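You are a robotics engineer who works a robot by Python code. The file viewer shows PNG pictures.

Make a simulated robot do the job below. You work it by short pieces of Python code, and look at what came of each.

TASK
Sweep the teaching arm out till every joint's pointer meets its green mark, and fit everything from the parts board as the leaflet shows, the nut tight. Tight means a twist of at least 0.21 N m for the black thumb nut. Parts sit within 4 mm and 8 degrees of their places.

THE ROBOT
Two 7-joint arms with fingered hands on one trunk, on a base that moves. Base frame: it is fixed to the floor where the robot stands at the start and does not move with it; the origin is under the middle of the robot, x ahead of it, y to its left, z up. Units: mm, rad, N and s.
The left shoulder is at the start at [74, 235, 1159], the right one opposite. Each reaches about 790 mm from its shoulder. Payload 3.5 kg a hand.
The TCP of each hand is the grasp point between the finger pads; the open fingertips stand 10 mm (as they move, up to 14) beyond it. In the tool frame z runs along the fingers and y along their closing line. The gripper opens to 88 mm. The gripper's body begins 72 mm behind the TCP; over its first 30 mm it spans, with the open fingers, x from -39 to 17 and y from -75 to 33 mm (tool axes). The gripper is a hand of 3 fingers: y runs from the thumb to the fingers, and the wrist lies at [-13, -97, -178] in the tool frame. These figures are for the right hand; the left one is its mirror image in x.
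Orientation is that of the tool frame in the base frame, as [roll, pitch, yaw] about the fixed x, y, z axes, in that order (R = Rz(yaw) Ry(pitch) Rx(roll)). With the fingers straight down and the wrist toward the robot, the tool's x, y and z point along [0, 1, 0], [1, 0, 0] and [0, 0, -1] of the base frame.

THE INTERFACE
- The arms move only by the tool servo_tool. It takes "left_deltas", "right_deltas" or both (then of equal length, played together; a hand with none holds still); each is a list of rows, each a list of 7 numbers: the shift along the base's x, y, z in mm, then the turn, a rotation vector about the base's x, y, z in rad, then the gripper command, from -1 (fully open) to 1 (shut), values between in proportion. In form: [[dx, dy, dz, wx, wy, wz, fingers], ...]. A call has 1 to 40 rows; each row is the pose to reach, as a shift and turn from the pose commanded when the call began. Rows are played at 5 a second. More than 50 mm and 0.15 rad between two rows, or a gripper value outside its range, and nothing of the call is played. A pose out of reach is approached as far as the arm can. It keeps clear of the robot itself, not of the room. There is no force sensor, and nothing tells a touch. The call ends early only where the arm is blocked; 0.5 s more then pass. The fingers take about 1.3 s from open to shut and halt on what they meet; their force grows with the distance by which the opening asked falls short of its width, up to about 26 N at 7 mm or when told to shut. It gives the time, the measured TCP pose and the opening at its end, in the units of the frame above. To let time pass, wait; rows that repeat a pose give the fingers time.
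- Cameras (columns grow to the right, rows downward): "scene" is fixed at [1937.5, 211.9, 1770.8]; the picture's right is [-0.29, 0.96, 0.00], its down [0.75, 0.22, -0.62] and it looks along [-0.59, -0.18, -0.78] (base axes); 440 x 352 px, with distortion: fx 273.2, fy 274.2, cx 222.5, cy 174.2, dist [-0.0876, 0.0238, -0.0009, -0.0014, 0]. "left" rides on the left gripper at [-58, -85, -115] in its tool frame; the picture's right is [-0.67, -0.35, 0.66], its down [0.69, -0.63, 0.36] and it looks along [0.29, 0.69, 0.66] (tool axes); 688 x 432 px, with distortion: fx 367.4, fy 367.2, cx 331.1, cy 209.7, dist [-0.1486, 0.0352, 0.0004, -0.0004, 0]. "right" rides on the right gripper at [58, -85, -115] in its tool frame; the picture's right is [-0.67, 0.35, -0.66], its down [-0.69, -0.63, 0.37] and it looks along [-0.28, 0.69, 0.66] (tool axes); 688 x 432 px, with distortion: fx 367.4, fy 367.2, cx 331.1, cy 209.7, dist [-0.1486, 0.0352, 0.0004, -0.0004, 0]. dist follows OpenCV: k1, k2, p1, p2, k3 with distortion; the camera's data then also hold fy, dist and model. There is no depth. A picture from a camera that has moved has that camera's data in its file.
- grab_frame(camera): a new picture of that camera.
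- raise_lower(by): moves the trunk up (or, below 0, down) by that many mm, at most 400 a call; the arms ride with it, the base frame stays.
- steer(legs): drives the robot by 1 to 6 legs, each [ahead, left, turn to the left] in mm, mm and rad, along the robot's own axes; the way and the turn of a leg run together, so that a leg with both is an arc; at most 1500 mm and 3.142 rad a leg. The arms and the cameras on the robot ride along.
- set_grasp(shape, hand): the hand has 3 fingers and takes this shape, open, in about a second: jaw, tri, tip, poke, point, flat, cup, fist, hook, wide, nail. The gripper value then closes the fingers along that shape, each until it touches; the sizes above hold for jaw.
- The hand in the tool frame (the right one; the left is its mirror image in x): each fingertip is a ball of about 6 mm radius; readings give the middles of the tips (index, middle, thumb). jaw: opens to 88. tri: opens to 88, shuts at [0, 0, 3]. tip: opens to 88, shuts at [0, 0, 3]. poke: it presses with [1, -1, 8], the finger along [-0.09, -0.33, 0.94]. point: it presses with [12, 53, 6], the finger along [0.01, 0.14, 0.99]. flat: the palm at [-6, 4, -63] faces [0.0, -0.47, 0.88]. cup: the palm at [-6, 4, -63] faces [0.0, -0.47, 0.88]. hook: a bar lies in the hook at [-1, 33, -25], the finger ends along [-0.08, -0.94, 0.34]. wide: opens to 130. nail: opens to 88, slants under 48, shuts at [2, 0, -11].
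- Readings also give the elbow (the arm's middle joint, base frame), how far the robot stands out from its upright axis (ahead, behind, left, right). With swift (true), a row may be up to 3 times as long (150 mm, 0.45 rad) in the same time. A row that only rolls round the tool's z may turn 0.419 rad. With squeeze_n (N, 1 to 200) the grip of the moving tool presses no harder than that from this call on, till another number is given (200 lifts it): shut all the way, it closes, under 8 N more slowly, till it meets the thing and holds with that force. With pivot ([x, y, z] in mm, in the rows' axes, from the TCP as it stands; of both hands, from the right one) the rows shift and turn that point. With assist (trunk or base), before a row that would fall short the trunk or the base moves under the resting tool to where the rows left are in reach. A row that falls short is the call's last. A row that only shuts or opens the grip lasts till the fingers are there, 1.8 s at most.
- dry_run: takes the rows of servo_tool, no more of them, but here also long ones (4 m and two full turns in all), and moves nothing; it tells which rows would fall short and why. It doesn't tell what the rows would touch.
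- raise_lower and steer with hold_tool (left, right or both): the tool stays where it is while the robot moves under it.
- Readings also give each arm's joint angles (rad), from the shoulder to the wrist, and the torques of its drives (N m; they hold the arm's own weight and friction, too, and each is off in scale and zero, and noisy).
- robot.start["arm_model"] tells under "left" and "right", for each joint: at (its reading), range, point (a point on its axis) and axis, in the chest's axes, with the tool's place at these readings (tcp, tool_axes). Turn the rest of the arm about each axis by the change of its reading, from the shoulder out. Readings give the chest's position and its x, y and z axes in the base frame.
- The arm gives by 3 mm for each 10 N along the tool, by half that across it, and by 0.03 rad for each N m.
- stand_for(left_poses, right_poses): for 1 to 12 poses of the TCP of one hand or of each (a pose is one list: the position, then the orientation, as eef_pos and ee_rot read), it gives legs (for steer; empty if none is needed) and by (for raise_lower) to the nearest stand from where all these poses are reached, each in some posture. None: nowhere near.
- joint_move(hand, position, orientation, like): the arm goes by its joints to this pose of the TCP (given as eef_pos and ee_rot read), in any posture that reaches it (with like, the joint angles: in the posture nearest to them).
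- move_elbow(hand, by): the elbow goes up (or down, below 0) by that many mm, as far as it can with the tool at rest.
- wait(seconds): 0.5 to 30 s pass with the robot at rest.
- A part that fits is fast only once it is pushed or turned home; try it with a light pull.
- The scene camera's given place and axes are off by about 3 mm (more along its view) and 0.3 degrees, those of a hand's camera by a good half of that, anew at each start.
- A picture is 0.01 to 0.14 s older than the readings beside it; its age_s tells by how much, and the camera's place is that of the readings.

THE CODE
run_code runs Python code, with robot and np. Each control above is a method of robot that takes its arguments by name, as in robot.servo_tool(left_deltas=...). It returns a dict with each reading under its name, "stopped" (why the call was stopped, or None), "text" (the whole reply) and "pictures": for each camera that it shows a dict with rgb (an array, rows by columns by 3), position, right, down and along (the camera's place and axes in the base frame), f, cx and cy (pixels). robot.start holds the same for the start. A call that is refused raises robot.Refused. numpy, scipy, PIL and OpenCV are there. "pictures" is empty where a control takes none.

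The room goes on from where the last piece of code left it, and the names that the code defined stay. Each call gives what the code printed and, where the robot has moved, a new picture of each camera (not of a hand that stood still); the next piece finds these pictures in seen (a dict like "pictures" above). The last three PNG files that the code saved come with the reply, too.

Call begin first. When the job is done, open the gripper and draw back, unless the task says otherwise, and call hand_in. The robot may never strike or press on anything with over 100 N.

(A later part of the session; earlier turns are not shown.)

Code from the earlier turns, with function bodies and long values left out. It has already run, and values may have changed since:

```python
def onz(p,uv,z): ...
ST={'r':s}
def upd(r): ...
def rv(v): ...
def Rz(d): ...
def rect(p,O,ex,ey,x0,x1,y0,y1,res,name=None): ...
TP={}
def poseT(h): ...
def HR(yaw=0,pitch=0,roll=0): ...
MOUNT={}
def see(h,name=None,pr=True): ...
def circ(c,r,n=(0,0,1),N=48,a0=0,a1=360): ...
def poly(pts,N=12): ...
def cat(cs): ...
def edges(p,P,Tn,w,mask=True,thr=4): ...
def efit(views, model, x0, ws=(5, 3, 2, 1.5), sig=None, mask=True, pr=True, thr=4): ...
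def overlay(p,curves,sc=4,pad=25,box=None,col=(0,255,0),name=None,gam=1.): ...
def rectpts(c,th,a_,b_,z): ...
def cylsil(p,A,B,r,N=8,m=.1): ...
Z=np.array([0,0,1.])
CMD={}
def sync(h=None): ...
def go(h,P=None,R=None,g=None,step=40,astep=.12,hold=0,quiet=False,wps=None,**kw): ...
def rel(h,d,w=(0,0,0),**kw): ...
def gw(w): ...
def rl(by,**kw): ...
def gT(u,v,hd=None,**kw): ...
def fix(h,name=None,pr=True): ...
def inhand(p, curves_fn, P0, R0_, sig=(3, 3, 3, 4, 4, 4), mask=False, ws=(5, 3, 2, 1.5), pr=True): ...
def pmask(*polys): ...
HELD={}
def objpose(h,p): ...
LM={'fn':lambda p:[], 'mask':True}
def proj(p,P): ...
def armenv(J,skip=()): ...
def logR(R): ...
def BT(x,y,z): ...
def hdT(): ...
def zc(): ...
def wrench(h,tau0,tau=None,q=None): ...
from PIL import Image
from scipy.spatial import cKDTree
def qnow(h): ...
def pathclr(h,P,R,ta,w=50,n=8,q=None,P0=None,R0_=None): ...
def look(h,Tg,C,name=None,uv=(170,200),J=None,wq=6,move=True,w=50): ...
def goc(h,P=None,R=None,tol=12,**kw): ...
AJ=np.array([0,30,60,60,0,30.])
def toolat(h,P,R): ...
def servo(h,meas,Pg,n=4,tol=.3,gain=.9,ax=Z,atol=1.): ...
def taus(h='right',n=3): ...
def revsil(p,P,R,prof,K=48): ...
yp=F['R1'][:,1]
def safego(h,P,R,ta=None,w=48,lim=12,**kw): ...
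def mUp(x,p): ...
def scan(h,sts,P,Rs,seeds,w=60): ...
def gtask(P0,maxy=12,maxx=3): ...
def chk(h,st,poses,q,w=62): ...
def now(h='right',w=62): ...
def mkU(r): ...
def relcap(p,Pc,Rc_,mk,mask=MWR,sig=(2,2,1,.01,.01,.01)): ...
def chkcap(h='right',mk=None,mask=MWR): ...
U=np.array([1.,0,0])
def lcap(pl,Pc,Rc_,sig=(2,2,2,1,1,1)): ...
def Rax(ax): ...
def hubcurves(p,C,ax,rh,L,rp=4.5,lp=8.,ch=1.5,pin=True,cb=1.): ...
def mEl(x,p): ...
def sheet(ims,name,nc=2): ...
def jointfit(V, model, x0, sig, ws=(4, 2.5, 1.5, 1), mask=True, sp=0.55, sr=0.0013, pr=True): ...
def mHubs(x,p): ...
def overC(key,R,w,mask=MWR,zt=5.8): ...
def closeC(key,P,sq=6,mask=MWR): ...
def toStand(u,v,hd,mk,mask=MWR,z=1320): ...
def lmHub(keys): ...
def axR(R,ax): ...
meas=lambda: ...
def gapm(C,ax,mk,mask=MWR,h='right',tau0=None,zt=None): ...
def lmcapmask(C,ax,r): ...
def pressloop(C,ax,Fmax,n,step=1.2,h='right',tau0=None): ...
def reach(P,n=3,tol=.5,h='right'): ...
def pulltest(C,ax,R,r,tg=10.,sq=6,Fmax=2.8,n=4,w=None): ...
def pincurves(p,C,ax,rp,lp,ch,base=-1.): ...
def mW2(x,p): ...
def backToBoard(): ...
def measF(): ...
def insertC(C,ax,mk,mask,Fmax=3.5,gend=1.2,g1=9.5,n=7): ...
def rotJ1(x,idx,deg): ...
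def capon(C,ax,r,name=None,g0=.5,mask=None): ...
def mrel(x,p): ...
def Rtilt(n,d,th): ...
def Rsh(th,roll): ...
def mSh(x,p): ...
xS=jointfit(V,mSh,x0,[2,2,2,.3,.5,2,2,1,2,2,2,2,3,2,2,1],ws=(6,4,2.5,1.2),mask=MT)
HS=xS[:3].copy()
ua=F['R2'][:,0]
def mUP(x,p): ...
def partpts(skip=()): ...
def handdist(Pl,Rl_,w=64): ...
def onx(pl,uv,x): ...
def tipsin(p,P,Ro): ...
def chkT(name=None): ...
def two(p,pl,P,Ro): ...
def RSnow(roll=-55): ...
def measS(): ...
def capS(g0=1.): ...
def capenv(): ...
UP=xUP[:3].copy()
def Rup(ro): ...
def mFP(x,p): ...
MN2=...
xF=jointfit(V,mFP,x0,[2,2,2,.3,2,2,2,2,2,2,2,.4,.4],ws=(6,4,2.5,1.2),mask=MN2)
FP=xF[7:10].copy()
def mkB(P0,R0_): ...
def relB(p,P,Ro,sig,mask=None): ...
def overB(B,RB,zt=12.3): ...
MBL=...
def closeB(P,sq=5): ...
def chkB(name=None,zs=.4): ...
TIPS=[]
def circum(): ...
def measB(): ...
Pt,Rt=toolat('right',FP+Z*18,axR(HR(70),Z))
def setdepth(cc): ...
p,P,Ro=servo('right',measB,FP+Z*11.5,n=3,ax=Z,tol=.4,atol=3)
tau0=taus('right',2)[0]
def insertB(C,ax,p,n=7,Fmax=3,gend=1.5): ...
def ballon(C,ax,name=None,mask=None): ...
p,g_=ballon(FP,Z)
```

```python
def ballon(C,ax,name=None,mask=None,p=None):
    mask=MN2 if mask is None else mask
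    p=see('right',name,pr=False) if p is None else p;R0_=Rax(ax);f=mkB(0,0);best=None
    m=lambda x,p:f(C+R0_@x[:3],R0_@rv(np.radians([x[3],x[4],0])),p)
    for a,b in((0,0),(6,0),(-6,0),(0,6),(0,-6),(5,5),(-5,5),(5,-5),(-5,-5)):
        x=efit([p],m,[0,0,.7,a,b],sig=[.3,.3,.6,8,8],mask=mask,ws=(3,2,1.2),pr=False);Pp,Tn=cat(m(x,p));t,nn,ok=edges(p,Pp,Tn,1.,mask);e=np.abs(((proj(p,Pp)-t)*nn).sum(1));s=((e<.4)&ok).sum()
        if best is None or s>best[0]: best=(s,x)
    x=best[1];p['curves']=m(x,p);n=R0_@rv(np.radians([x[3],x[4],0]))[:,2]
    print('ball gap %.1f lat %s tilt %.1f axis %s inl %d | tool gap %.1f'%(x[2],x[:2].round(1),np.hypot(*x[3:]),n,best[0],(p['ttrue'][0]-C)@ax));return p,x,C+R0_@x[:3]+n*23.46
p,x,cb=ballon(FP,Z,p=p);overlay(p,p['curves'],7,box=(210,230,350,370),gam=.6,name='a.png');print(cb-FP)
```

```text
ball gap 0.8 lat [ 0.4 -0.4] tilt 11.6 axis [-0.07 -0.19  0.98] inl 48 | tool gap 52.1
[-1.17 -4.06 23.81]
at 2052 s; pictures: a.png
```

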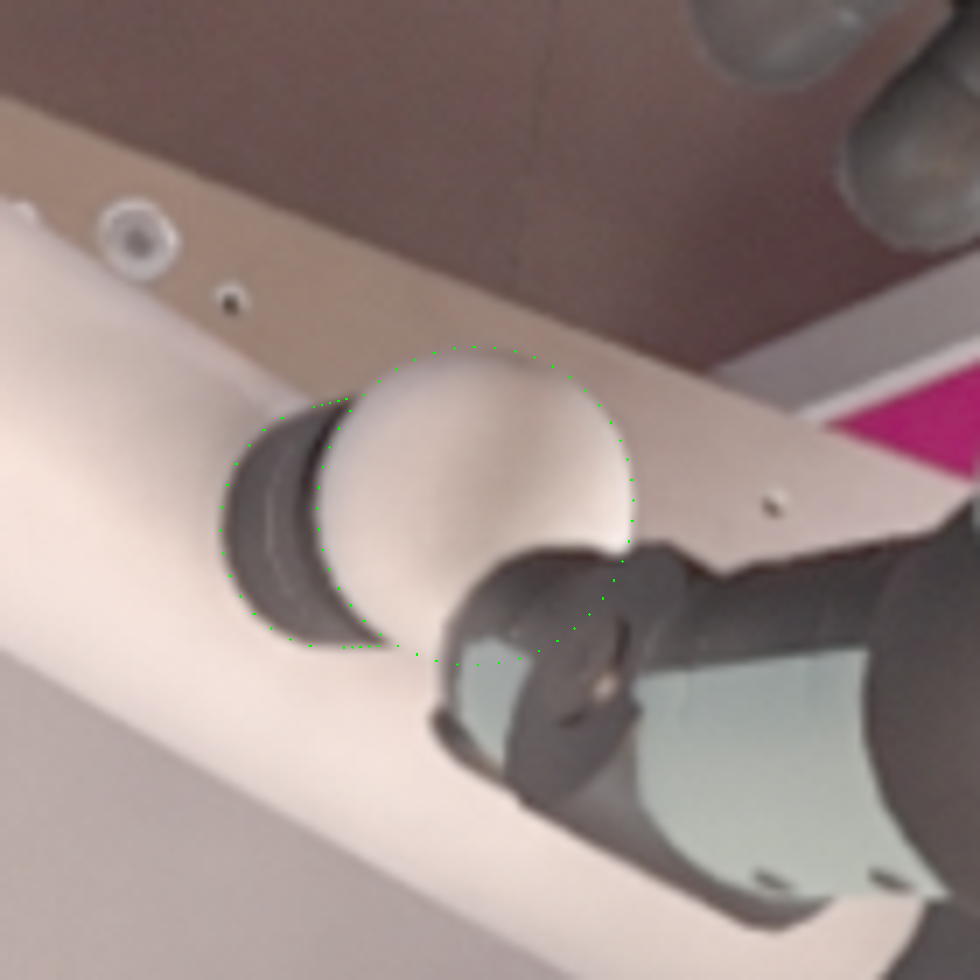

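```python
RB2=HR(70)
def cupB(C,ax,R,hgt=34.5):
    go('right',g=gw(34),hold=1,quiet=True,squeeze_n=12);CMD['right']=see('right',pr=False)['ttrue'];Pg=C+ax*hgt-R[:,1]*.7
    goc('right',Pg+ax*4,R,step=6,quiet=True);reach(Pg,tol=.45)
    go('right',wps=[(None,None,gw(w)) for w in(28,23,18,13)],hold=2,quiet=True);print(ST['r']['right_fingertips'])
MBC=pmask([(305,240),(345,195),(385,165),(435,143),(450,135),(490,142),(560,175),(632,225),(660,203),(688,190),(688,432),(560,432),(558,400),(520,370),(480,305),(440,330),(385,358),(345,350),(318,350),(290,335),(280,315),(286,292),(310,287),(340,288),(355,262),(335,275),(312,266)])
cupB(FP,Z,RB2);p,x,cb=ballon(FP,Z,mask=MBC);overlay(p,p['curves'],7,box=(240,210,380,350),gam=.6,name='a.png')
```

```text
reach err [-0.66 -0.32 -0.54]
[[6.9, 11.0, 2.5], [-7.2, 14.6, 3.5], [0.3, -8.5, 1.7]]
ball gap 0.4 lat [-0.4 -0.2] tilt 2.4 axis [-0.01  0.04  1.  ] inl 38 | tool gap 34.6
at 2059 s; pictures: scene, right, a.png
```

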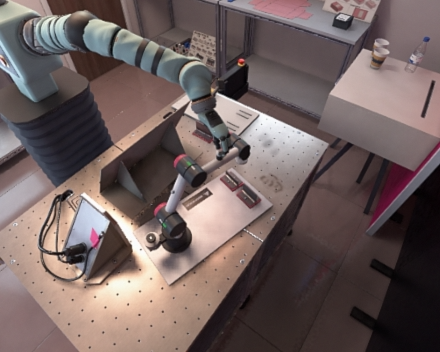

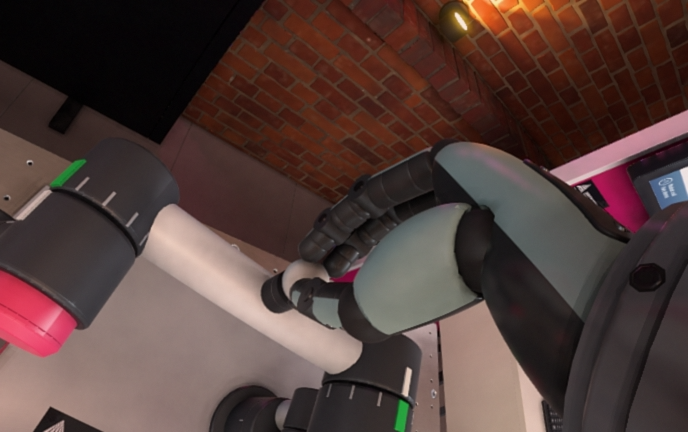

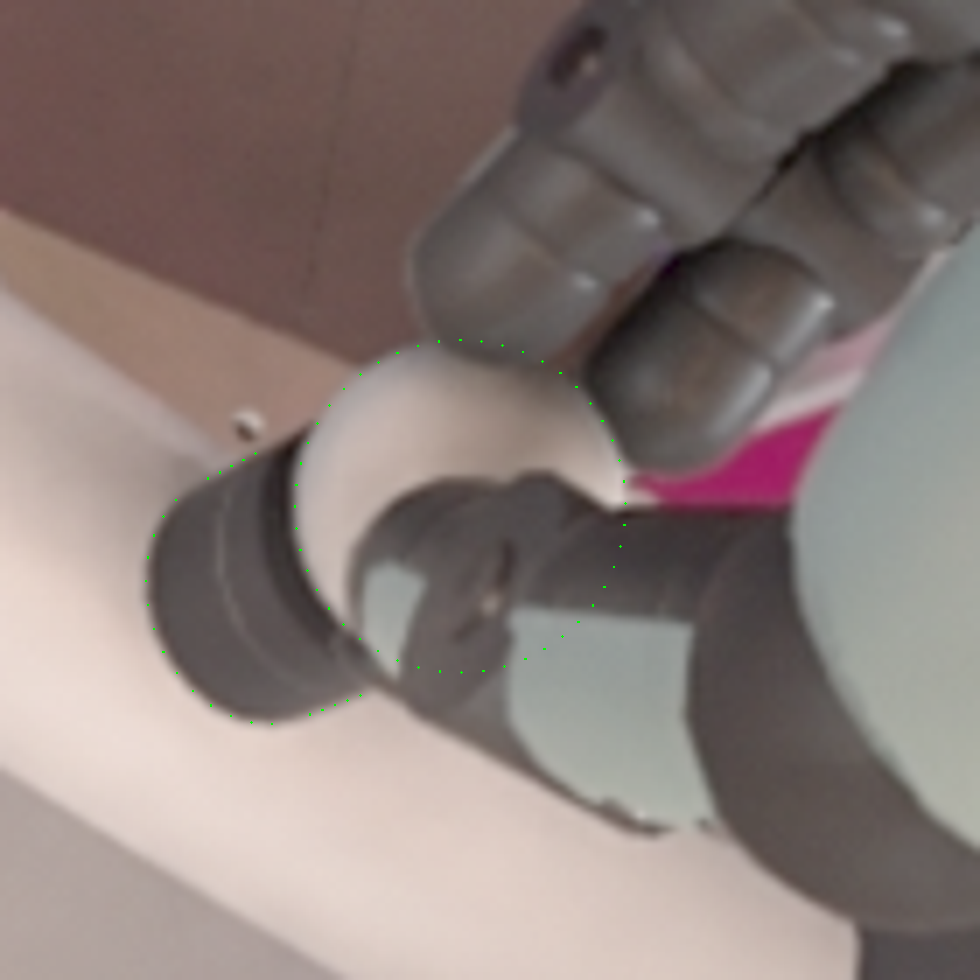

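```python
def pushB(C,ax,Fmax=5.5,n=7):
    tau0=taus('right',3)[0]
    for i in range(n):
        rel('right',-ax*1.1,step=1,hold=1,quiet=True);Fv=wrench('right',tau0,taus('right',2)[0])[0];p,x,cb=ballon(C,ax,mask=MBC);print('    F %.1f'%(Fv@-ax),Fv.round(1),p['tips'])
        if Fv@-ax>Fmax or np.hypot(*x[3:])>6: break
    return p
p=pushB(FP,Z);overlay(p,p['curves'],7,box=(240,210,380,350),gam=.6,name='a.png')
```

```text
ball gap 0.9 lat [ 0.  -0.2] tilt 1.6 axis [-0.03 -0.01  1.  ] inl 37 | tool gap 34.1
    F 0.6 [-0.3  1.2 -0.6] [[7.8, 10.5, 2.6], [-8.5, 13.3, 3.0], [-0.3, -10.5, 2.7]]
ball gap 0.9 lat [ 0.  -0.2] tilt 1.8 axis [-0.03 -0.01  1.  ] inl 35 | tool gap 33.6
    F 0.4 [-0.5  0.  -0.4] [[7.8, 10.5, 2.6], [-8.5, 13.3, 3.0], [-0.3, -10.5, 2.7]]
ball gap 0.9 lat [-0.  -0.2] tilt 1.7 axis [-0.03 -0.01  1.  ] inl 36 | tool gap 33.0
    F 1.4 [-0.3 -0.6 -1.4] [[7.8, 10.5, 2.6], [-8.5, 13.3, 3.0], [-0.3, -10.5, 2.7]]
ball gap 0.8 lat [-0.1 -0.2] tilt 2.0 axis [-0.03 -0.01  1.  ] inl 33 | tool gap 32.3
    F 2.5 [ 0.1 -0.8 -2.5] [[7.8, 10.5, 2.6], [-8.5, 13.3, 3.0], [-0.3, -10.5, 2.7]]
ball gap 0.5 lat [0.4 0.7] tilt 1.4 axis [-0.02  0.    1.  ] inl 32 | tool gap 33.1
    F 4.8 [ 1.8 -0.8 -4.8] [[7.8, 10.5, 2.6], [-8.5, 13.3, 3.0], [1.2, -10.9, 3.5]]
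ball gap 0.5 lat [0.4 0.8] tilt 1.4 axis [-0.02 -0.    1.  ] inl 32 | tool gap 32.7
    F 5.5 [ 2.3 -2.5 -5.5] [[7.8, 11.2, 2.3], [-8.5, 13.3, 3.0], [1.2, -10.9, 3.5]]
at 2071 s; pictures: scene, right, a.png
```

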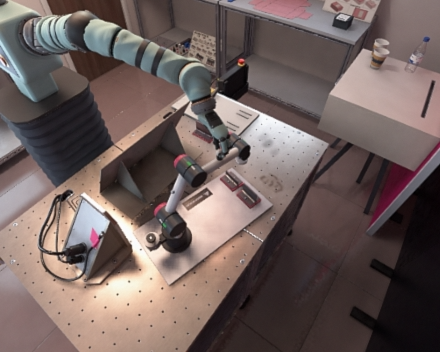

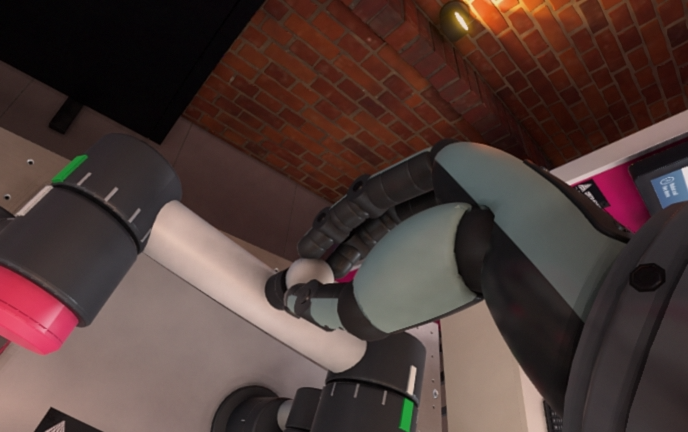

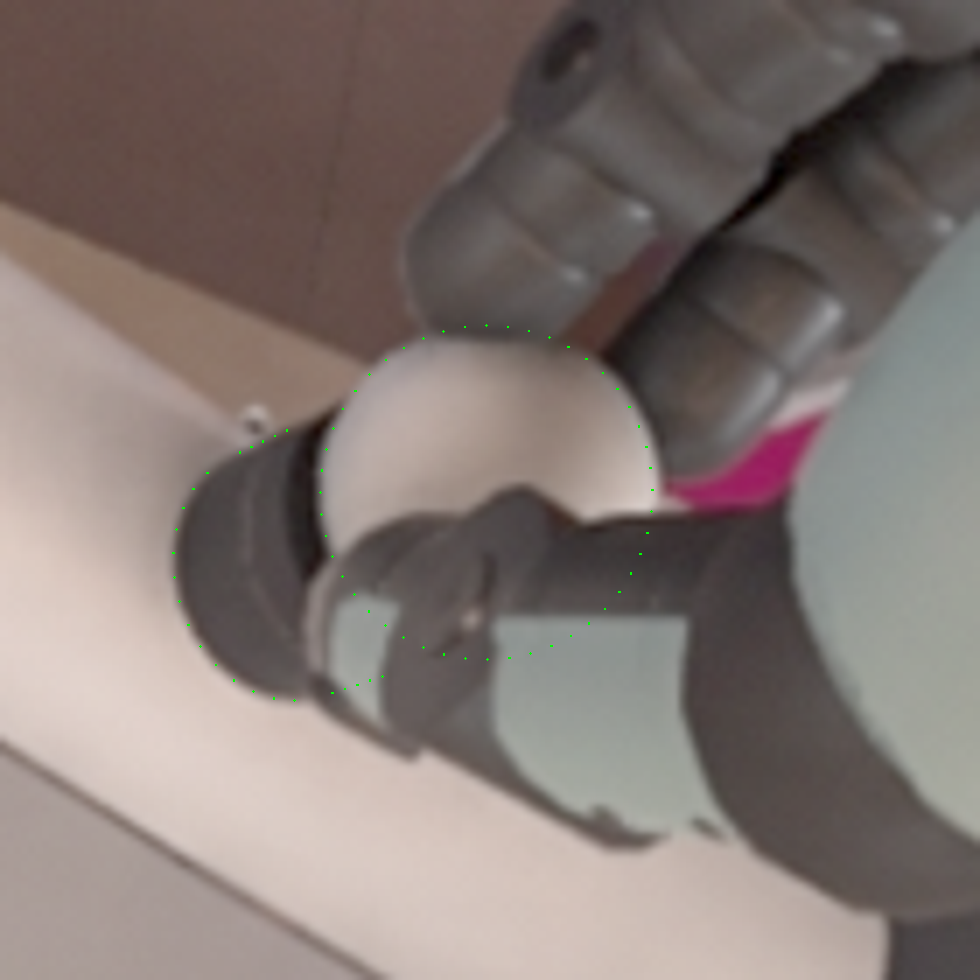

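```python
def pullB(C,ax,R,hgt=24.,n=4):
    rel('right',ax*3,step=2,quiet=True);go('right',g=gw(34),hold=2,quiet=True);p,x,cb=ballon(C,ax);CMD['right']=p['ttrue']
    goc('right',C+ax*(hgt+2),R,step=4,quiet=True);reach(C+ax*hgt,n=2,tol=.7)
    go('right',g=1,squeeze_n=4,hold=2,quiet=True);p,x,cb=ballon(C,ax,mask=MBL);tau0=taus('right',3)[0]
    for i in range(n):
        rel('right',ax*1.2,step=1,hold=1,quiet=True);Fv=wrench('right',tau0,taus('right',2)[0])[0];p,x,cb=ballon(C,ax,mask=MBL);print('  pull %.1f'%(Fv@ax))
        if Fv@ax>3 or x[2]>2.5: break
    return p
p=pullB(FP,Z,RB2);overlay(p,p['curves'],7,box=(240,210,380,350),gam=.6,name='a.png')
```

```text
ball gap 0.9 lat [0.3 1. ] tilt 1.4 axis [-0.02 -0.    1.  ] inl 56 | tool gap 33.5
  reach err [ 0.35  0.45 -0.41]
ball gap 1.0 lat [-0.  -0.1] tilt 2.3 axis [-0.03 -0.02  1.  ] inl 32 | tool gap 23.1
ball gap 1.0 lat [-0.  -0.1] tilt 2.1 axis [-0.03 -0.02  1.  ] inl 32 | tool gap 22.7
  pull -0.2
ball gap 1.0 lat [-0.1 -0.1] tilt 2.2 axis [-0.03 -0.02  1.  ] inl 33 | tool gap 23.5
  pull 3.2
at 2082 s; pictures: scene, right, a.png
```

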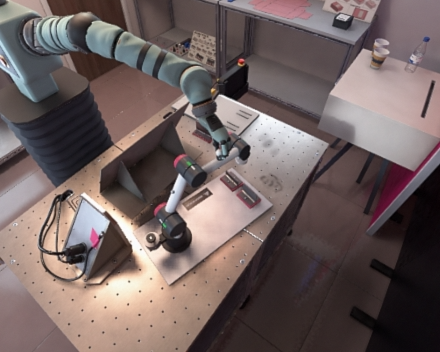

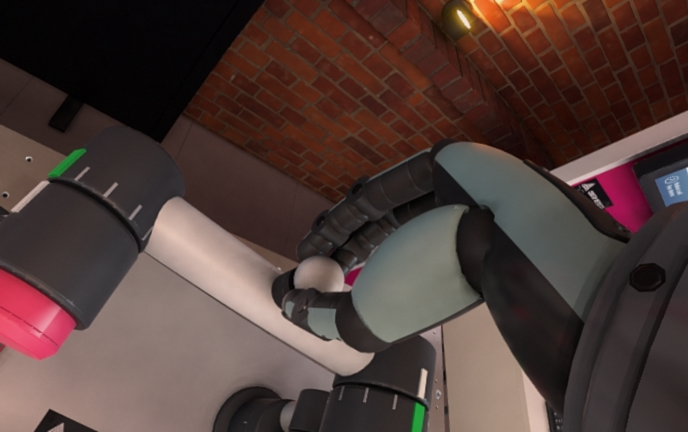

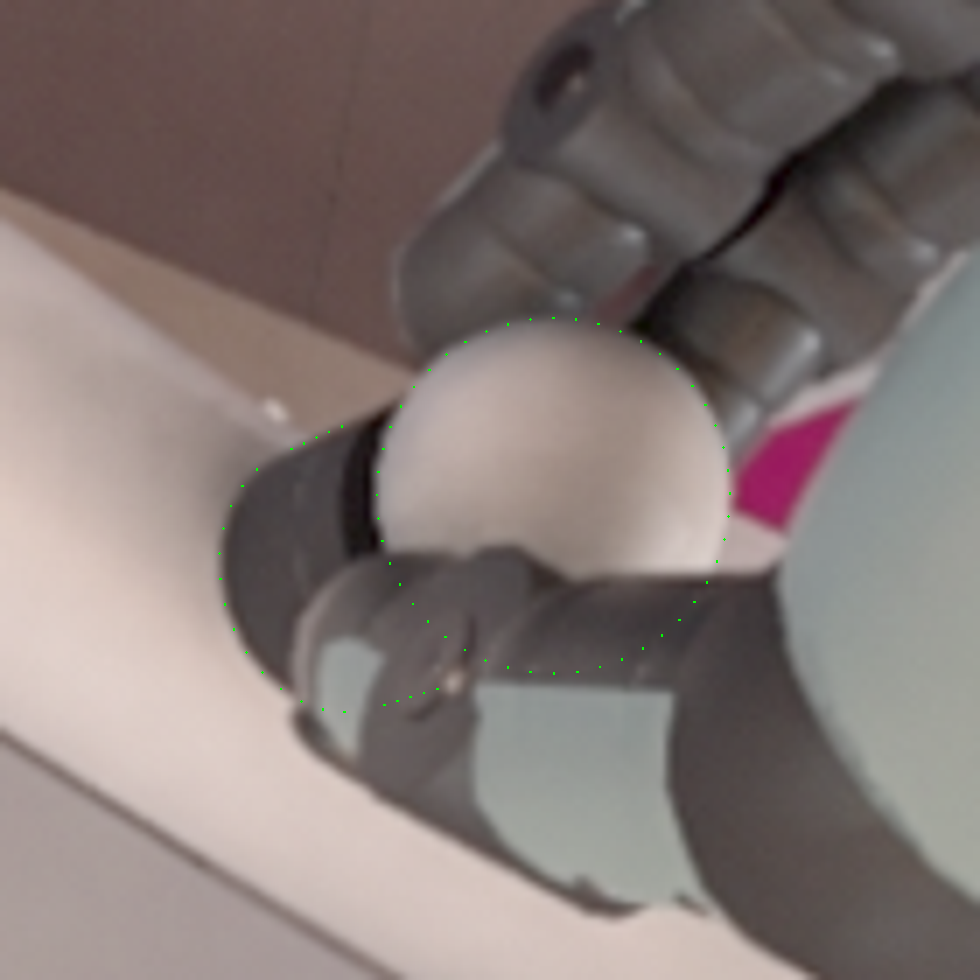

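```python
for i in range(2):
    rel('right',Z*1.2,step=1,hold=1,quiet=True);p,x,cb=ballon(FP,Z,mask=MBL)
go('right',g=gw(36),hold=2,quiet=True);rel('right',Z*25,step=8,quiet=True);p,x,cb=ballon(FP,Z)
overlay(p,p['curves'],7,box=(210,230,350,370),gam=.6,name='a.png')
```

```text
ball gap 1.1 lat [-0.2 -0.1] tilt 2.2 axis [-0.03 -0.02  1.  ] inl 31 | tool gap 23.8
ball gap 3.5 lat [ 0.1 -0.7] tilt 2.1 axis [-0.03 -0.01  1.  ] inl 29 | tool gap 27.2
ball gap 0.6 lat [ 0.3 -0.4] tilt 9.6 axis [-0.06 -0.15  0.99] inl 49 | tool gap 51.4
at 2086 s; pictures: scene, right, a.png
```

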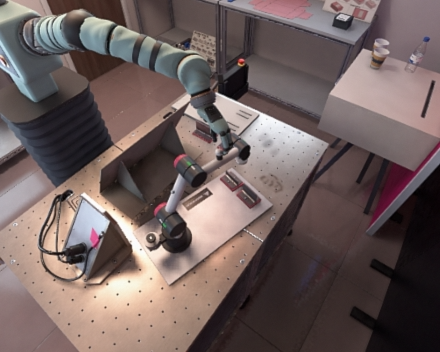

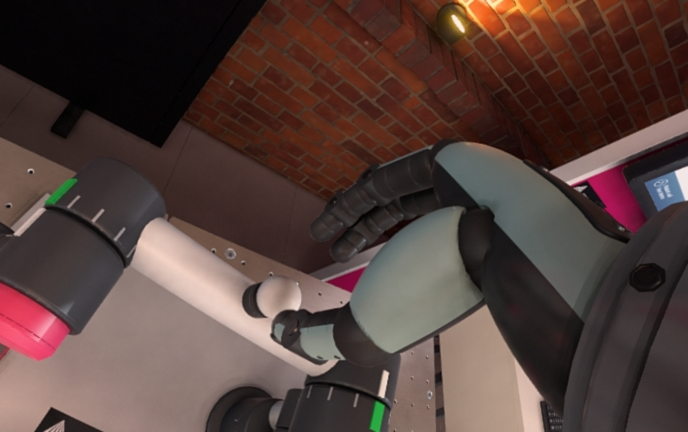

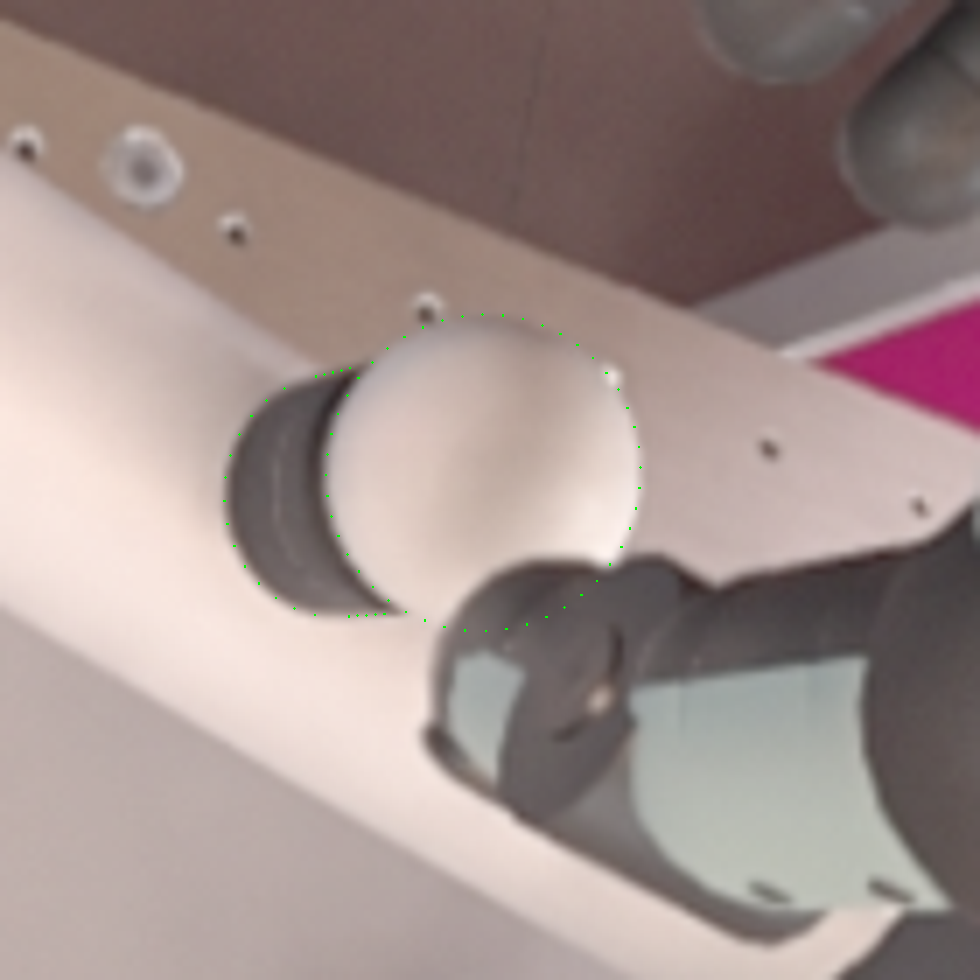

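```python
cupB(FP,Z,RB2);p,x,cb=ballon(FP,Z,mask=MBC)
p=pushB(FP,Z,Fmax=6,n=9)
rel('right',Z*3,step=2,quiet=True);go('right',g=gw(36),hold=2,quiet=True);rel('right',Z*18,step=8,quiet=True);upd(robot.wait(seconds=3));p,x,cb=ballon(FP,Z)
overlay(p,p['curves'],7,box=(210,230,350,370),gam=.6,name='a.png')
```

```text
reach err [ 0.01  0.16 -0.2 ]
[[5.5, 11.4, 1.9], [-6.8, 12.6, 1.7], [0.7, -7.6, 0.1]]
ball gap 1.2 lat [ 0.2 -0.4] tilt 9.0 axis [-0.14 -0.08  0.99] inl 38 | tool gap 35.6
ball gap 1.1 lat [-0.1 -0.1] tilt 1.5 axis [-0.02 -0.01  1.  ] inl 37 | tool gap 35.5
    F 1.3 [-0.   1.5 -1.3] [[5.5, 11.4, 1.9], [-6.9, 13.2, 1.5], [0.7, -7.6, 0.1]]
ball gap 1.1 lat [-0. -0.] tilt 1.5 axis [-0.02 -0.01  1.  ] inl 38 | tool gap 35.3
    F 1.7 [ 0.7  0.  -1.7] [[5.5, 11.4, 1.9], [-6.9, 13.2, 1.5], [0.7, -7.6, 0.1]]
ball gap 1.0 lat [ 0.  -0.1] tilt 1.6 axis [-0.03 -0.01  1.  ] inl 38 | tool gap 35.0
    F 3.2 [ 0.3 -2.  -3.2] [[7.5, 11.9, 1.8], [-7.2, 12.6, 3.1], [1.6, -6.7, 0.4]]
ball gap 0.8 lat [ 0.1 -0.2] tilt 1.6 axis [-0.03 -0.01  1.  ] inl 37 | tool gap 34.5
    F 4.7 [ 0.6 -1.9 -4.7] [[7.5, 11.9, 1.8], [-7.2, 14.4, 3.3], [1.6, -6.7, 0.4]]
ball gap 1.0 lat [-0. -0.] tilt 1.8 axis [-0.03 -0.01  1.  ] inl 36 | tool gap 34.1
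    F 6.3 [ 0.1 -4.7 -6.3] [[7.5, 11.9, 1.8], [-7.2, 14.4, 3.3], [1.6, -6.7, 0.4]]
ball gap 0.6 lat [ 0.1 -0.3] tilt 1.8 axis [-0.03 -0.01  1.  ] inl 48 | tool gap 49.2
at 2108 s; pictures: scene, a.png
```

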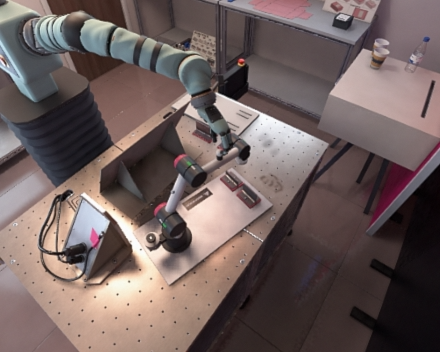

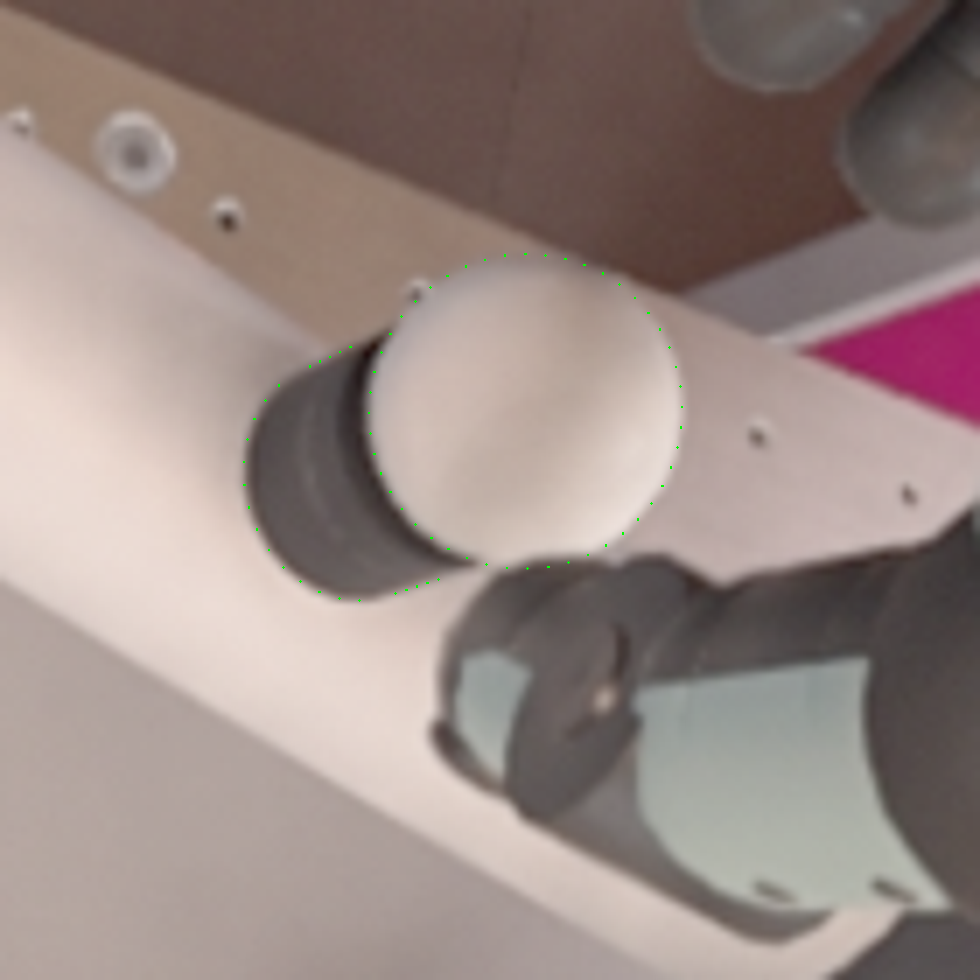

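```python
def mkTF(*extra): return cKDTree(np.vstack([armenv(AJ),capenv()]+list(extra)))
def ballpts(C,ax): return np.vstack([circ(C+ax*z,rr,ax,16)[0] for z,rr in((4,9),(12,9),(23.5,10.4),(30,8),(34,1))])
rel('right',Z*22,step=10,quiet=True);TF=mkTF(ballpts(FP,Z));LM['fn']=lambda p:[];LM['mask']=True
safego('right',FP+[-70,-110,90],HR(85),w=32,quiet=True);safego('right',[330,250,1320.],HR(130),w=32,quiet=True);goc('right',BT(450,-270,zc()-40),HR(hdT()-15),quiet=True)
gT(760,-350,170);gT(910,-400,155);gT(910,-315,155);rl(1330-zc());sync();print(poseT('right')[0],qnow('right'))
RU=Rup(50);print(RU@[-13,-97,-178],RU@[58,-85,-115])
q=qnow('right');P0,R0_=CMD['right'];WU=[([780,330,1290.],rv(logR(RU@HR(140).T)*.5)@HR(140)),(UP+ua*90+[0,-30,20],RU),(UP+ua*45,RU),(UP+ua*12,RU)]
for P,R in WU:
    pc,q=pathclr('right',np.array(P),R,TF,30,q=q,P0=P0,R0_=R0_);print(np.round(P),pc,q);P0,R0_=np.array(P),R
```

```text
path [  0.   198.13 272.92  30.11  90.98   0.19]
path [  0.   147.37 273.04 108.28 164.08   0.16]
base [1258.5, -901.8, 2.611] None t 2117.5
  T [ 758.72 -346.  ] 170.1
base [1375.8, -1006.7, 2.345] None t 2120.4
  T [ 905.33 -403.18] 154.9
base [1414.5, -924.1, 2.347] None t 2122.4
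  T [ 912.65 -312.26] 155.0
chest [ 935.58 -321.62 1330.9 ] 0.6 [-405.0, 50.0] [510.0, 265.0, 527.0, 554.0] None [ 402.71 -337.54 1415.5 ] [ 621.5   122.09 1293.5 ]
[ 621.5   122.09 1293.5 ] [ 1.51  1.45 -1.09  2.12  1.88 -1.82  1.86]
[ 104.8  -110.56  134.37] [ 42.06 -38.87 143.29]
[ 780.  330. 1290.] [  0.   127.54 266.08 209.88 250.8    0.35] [ 1.2   2.2  -1.24  2.    1.8  -0.97  1.82]
[ 796.  499. 1181.] [  0.    93.73 149.95  95.94 158.67   0.39] [ 1.03  1.88 -1.49  1.45  1.7  -0.55  2.48]
[ 758.  538. 1139.] [  0.    84.54 117.27  35.21  95.19   0.54] [ 1.    1.63 -1.49  1.12  1.84 -0.52  2.29]
[ 730.  545. 1122.] [ 0.   85.66 99.59  3.25 62.19  0.71] [ 1.01  1.52 -1.48  1.    1.85 -0.54  2.27]
at 2124 s; pictures: scene, right, left
```

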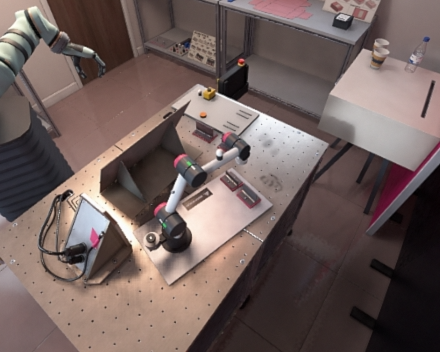

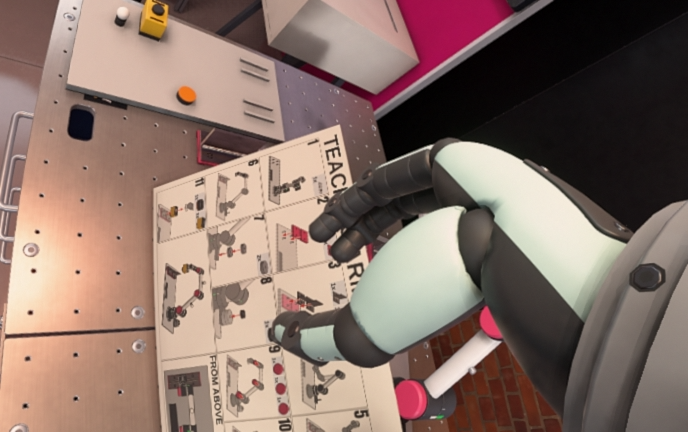

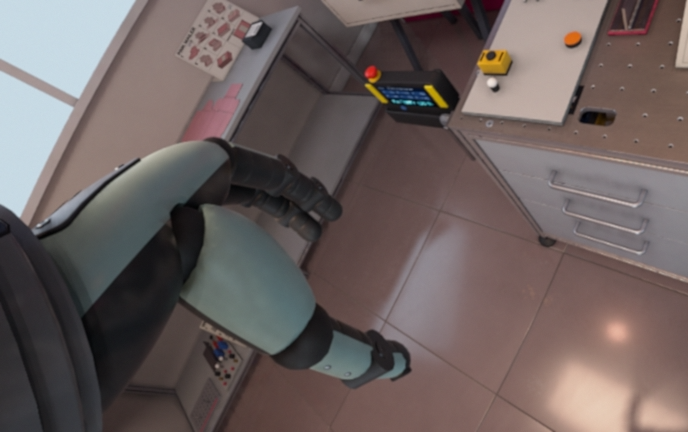

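```python
p=see('right');c11=onz(p,(180,210),935);print(c11,onz(p,(185,300),935))
p=look('right',np.array([470,205,935.]),np.array([480,70,1075.]),'lf2',uv=(150,200),w=34)
```

```text
loc n 0 0 tcp [ 622.31  122.63 1292.43] d [0. 0. 0.] [0. 0. 0.]
[441.38 200.29 935.  ] [567.45 202.99 935.  ]
look [ 522.  196. 1017.] t2.7 (27, 172) (362, 358) path [  0.    27.13 167.75 354.75 345.08   0.41]
r t 2126.4 [ 524.28  201.36 1013.8 ] err [ 2.24  5.02 -3.48] [ 0.2 -0.   0.4] w 36.2 q [ 1.21  0.7  -1.49  1.29  1.21 -1.92  2.23]
loc n 0 0 tcp [ 522.31  200.82 1014.12] d [0. 0. 0.] [0. 0. 0.]
at 2126 s; pictures: scene, right
```

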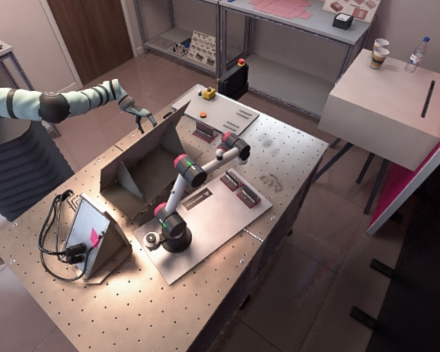

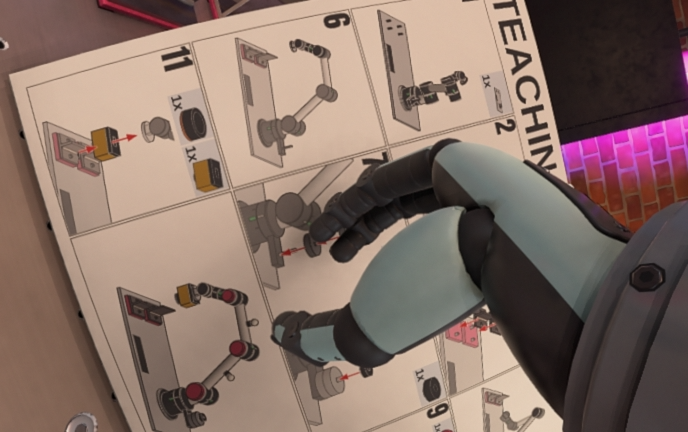

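```python
e2=np.array([0,151,262.]);e2/=np.linalg.norm(e2);O_=np.array([389,180,884.])
im=rect(p,O_,U,e2,0,115,0,105,.11);Image.fromarray((255*(np.clip(im,0,255)/255)**.8).astype(np.uint8)).save('a.png')
im=rect(p,O_,U,e2,100,240,0,105,.13);Image.fromarray((255*(np.clip(im,0,255)/255)**.8).astype(np.uint8)).save('b.png')
```

```text
at 2126 s; pictures: a.png, b.png
```

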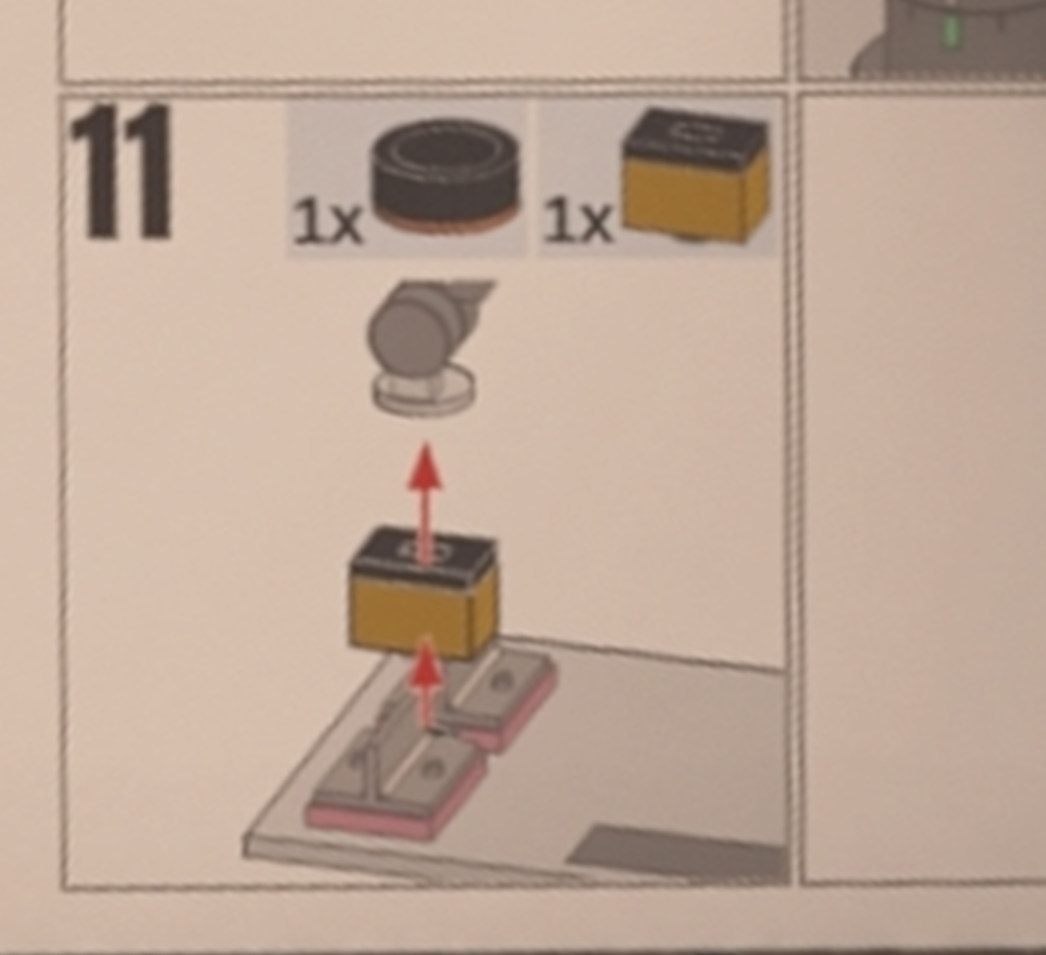

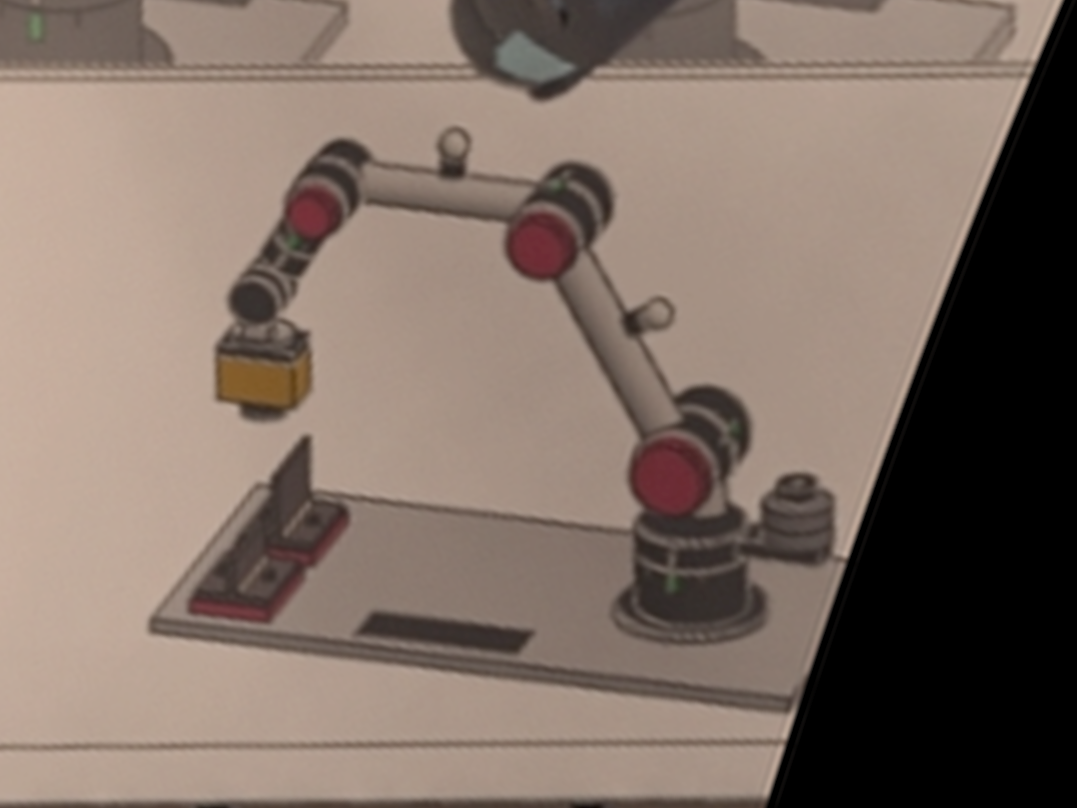

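```python
safego('right',[560,130,1150.],HR(130),w=34,quiet=True);safego('right',[650,180,1290.],HR(135),w=34,quiet=True)
for P,R in WU[:2]: safego('right',P,R,w=34,quiet=True)
p=fix('right','up0');print(qnow('right'))
safego('right',UP+ua*45,RU,w=34,quiet=True);p=fix('right','up1');Image.fromarray(p['rgb']).save('a.png')
safego('right',UP+ua*40+RU[:,0]*-35+RU[:,1]*10,rv(RU[:,1]*np.radians(-15))@RU,w=34,quiet=True);p=fix('right','up2');Image.fromarray(p['rgb']).save('b.png')
safego('right',UP+ua*50+RU[:,0]*-35+RU[:,1]*35,rv(RU[:,0]*np.radians(12))@RU,w=34,quiet=True);p=fix('right','up3')
```

```text
path [  0.    41.79 162.82 349.91 330.91   0.56]
path [  0.   150.95 205.19 325.9  345.09   0.42]
path [  0.   127.28 266.08 208.16 250.8    0.36]
path [  0.    93.31 149.96  95.77 158.67   0.39]
loc n 10 0 tcp [ 795.55  499.04 1182.09] d [-0.64 -1.36 -1.18] [-0.07  0.02  0.05]
[ 0.98  1.87 -1.43  1.44  1.7  -0.57  2.48]
path [  0.    84.67 117.28  35.52  95.19   0.54]
loc n 24 0 tcp [ 760.35  535.72 1140.61] d [-0.58 -1.73 -1.4 ] [-0.05  0.06  0.03]
path [  0.    68.9  118.89  28.28  89.74   0.71]
loc n 36 0 tcp [ 764.72  522.58 1104.78] d [ 0.12 -2.08  0.14] [ 0.15 -0.09 -0.05]
path [ 0.   39.99 84.72 26.63 85.12  0.21]
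loc n 27 0 tcp [ 788.42  534.87 1097.57] d [-0.   -1.43 -0.99] [ 0.13 -0.07  0.03]
at 2138 s; pictures: scene, right, a.png, b.png
```

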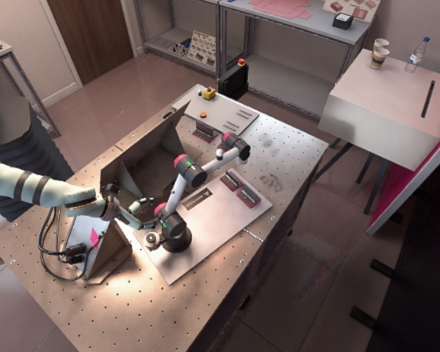

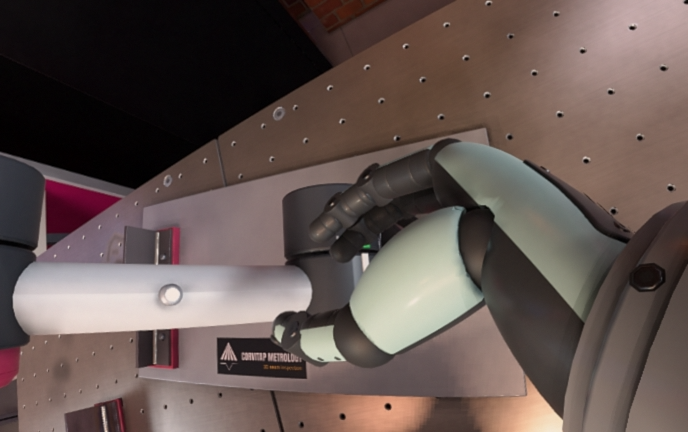

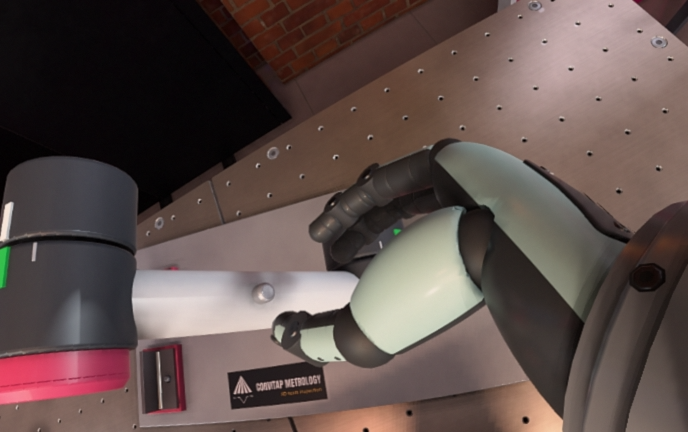

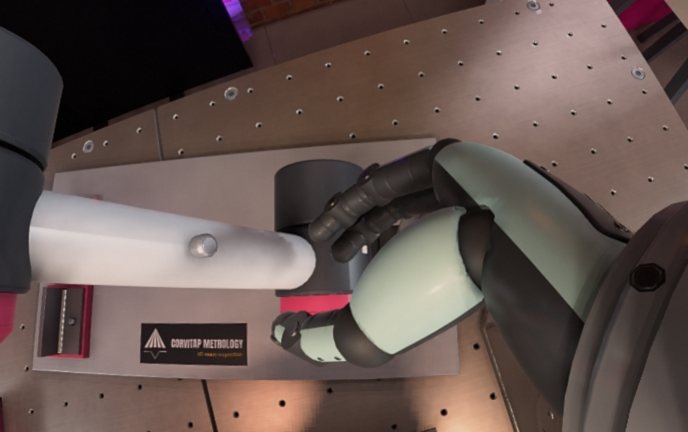

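```python
safego('right',UP+ua*90+[0,-30,20],RU,w=34,quiet=True)
V=[TP[k] for k in('up0','up1','up2','up3')]
def mUp2(x,p):
    ax=-Rz(x[3])@yp;E_,S_,P_=x[:3],x[4:7],x[7:10];R=Rax(ax);rh,L,rc=27.67,75.3,24.34
    o=cylsil(p,E_-ax*3,E_-ax*(L-3),rh,14)+[revsil(p,E_,R,[(rh-1.3,-L),(rh,-L+1.3),(rh,-1.3),(rh-1.3,0),(rc,11.3),(rc-3,15.3)],48)]
    A=S_-ax*x[10];B=E_-ax*(x[10]+(E_-S_)@ax);u_=(B-A)/np.linalg.norm(B-A);o+=cylsil(p,A+u_*40,B-u_*40,x[11],24)
    o+=poly(rectpts(xS[5:7],xS[7],xS[8],xS[9],892.3),10)
    n=np.cross(ax,u_);n*=np.sign(n[2]);o+=pincurves(p,P_,n,4.6,x[12],1.4,base=0);return o
x0=np.r_[xF[4:7],.25,HS,UP,18.5,15.3,8.5]
xU2=jointfit(V,mUp2,x0,[1,1,1,.3,.5,.5,.5,2,2,2,2,.4,.4],ws=(5,3,2,1.2),mask=MN2)
overlay(V[1],mUp2(xU2,V[1]),2.6,box=(0,130,380,432),name='a.png',gam=.6)
sheet([overlay(p,mUp2(xU2,p)[-1:],10,pad=8,gam=.9) for p in V],'c.png',4)
ax=-Rz(xU2[3])@yp;A=xU2[4:7]-ax*xU2[10];B=xU2[:3]-ax*(xU2[10]+(xU2[:3]-xU2[4:7])@ax);u_=(B-A)/np.linalg.norm(B-A);ua2=np.cross(ax,u_);ua2*=np.sign(ua2[2]);print(ua2,ua,[(xU2[7:10]-A)@e for e in(ua2,ax,u_)])
```

```text
path [ 0.   44.54 95.31 38.59 94.94  0.33]
jfit [ 661.54  541.91 1181.82    0.19  754.65  518.56 1018.74  721.64  547.05 1119.5    20.51   15.82    8.88] n 606 med 0.14 in 0.92
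[[-0.9   0.3  -0.37]
 [-0.43 -0.46 -0.63]
 [ 0.34  0.55  0.3 ]
 [-0.24  0.39  0.56]]
[ 0.84 -0.2   0.51] [ 0.84 -0.2   0.5 ] [np.float64(17.720825764947026), np.float64(0.499796255241585), np.float64(106.48816062833549)]
at 2140 s; pictures: scene, right, a.png, c.png
```

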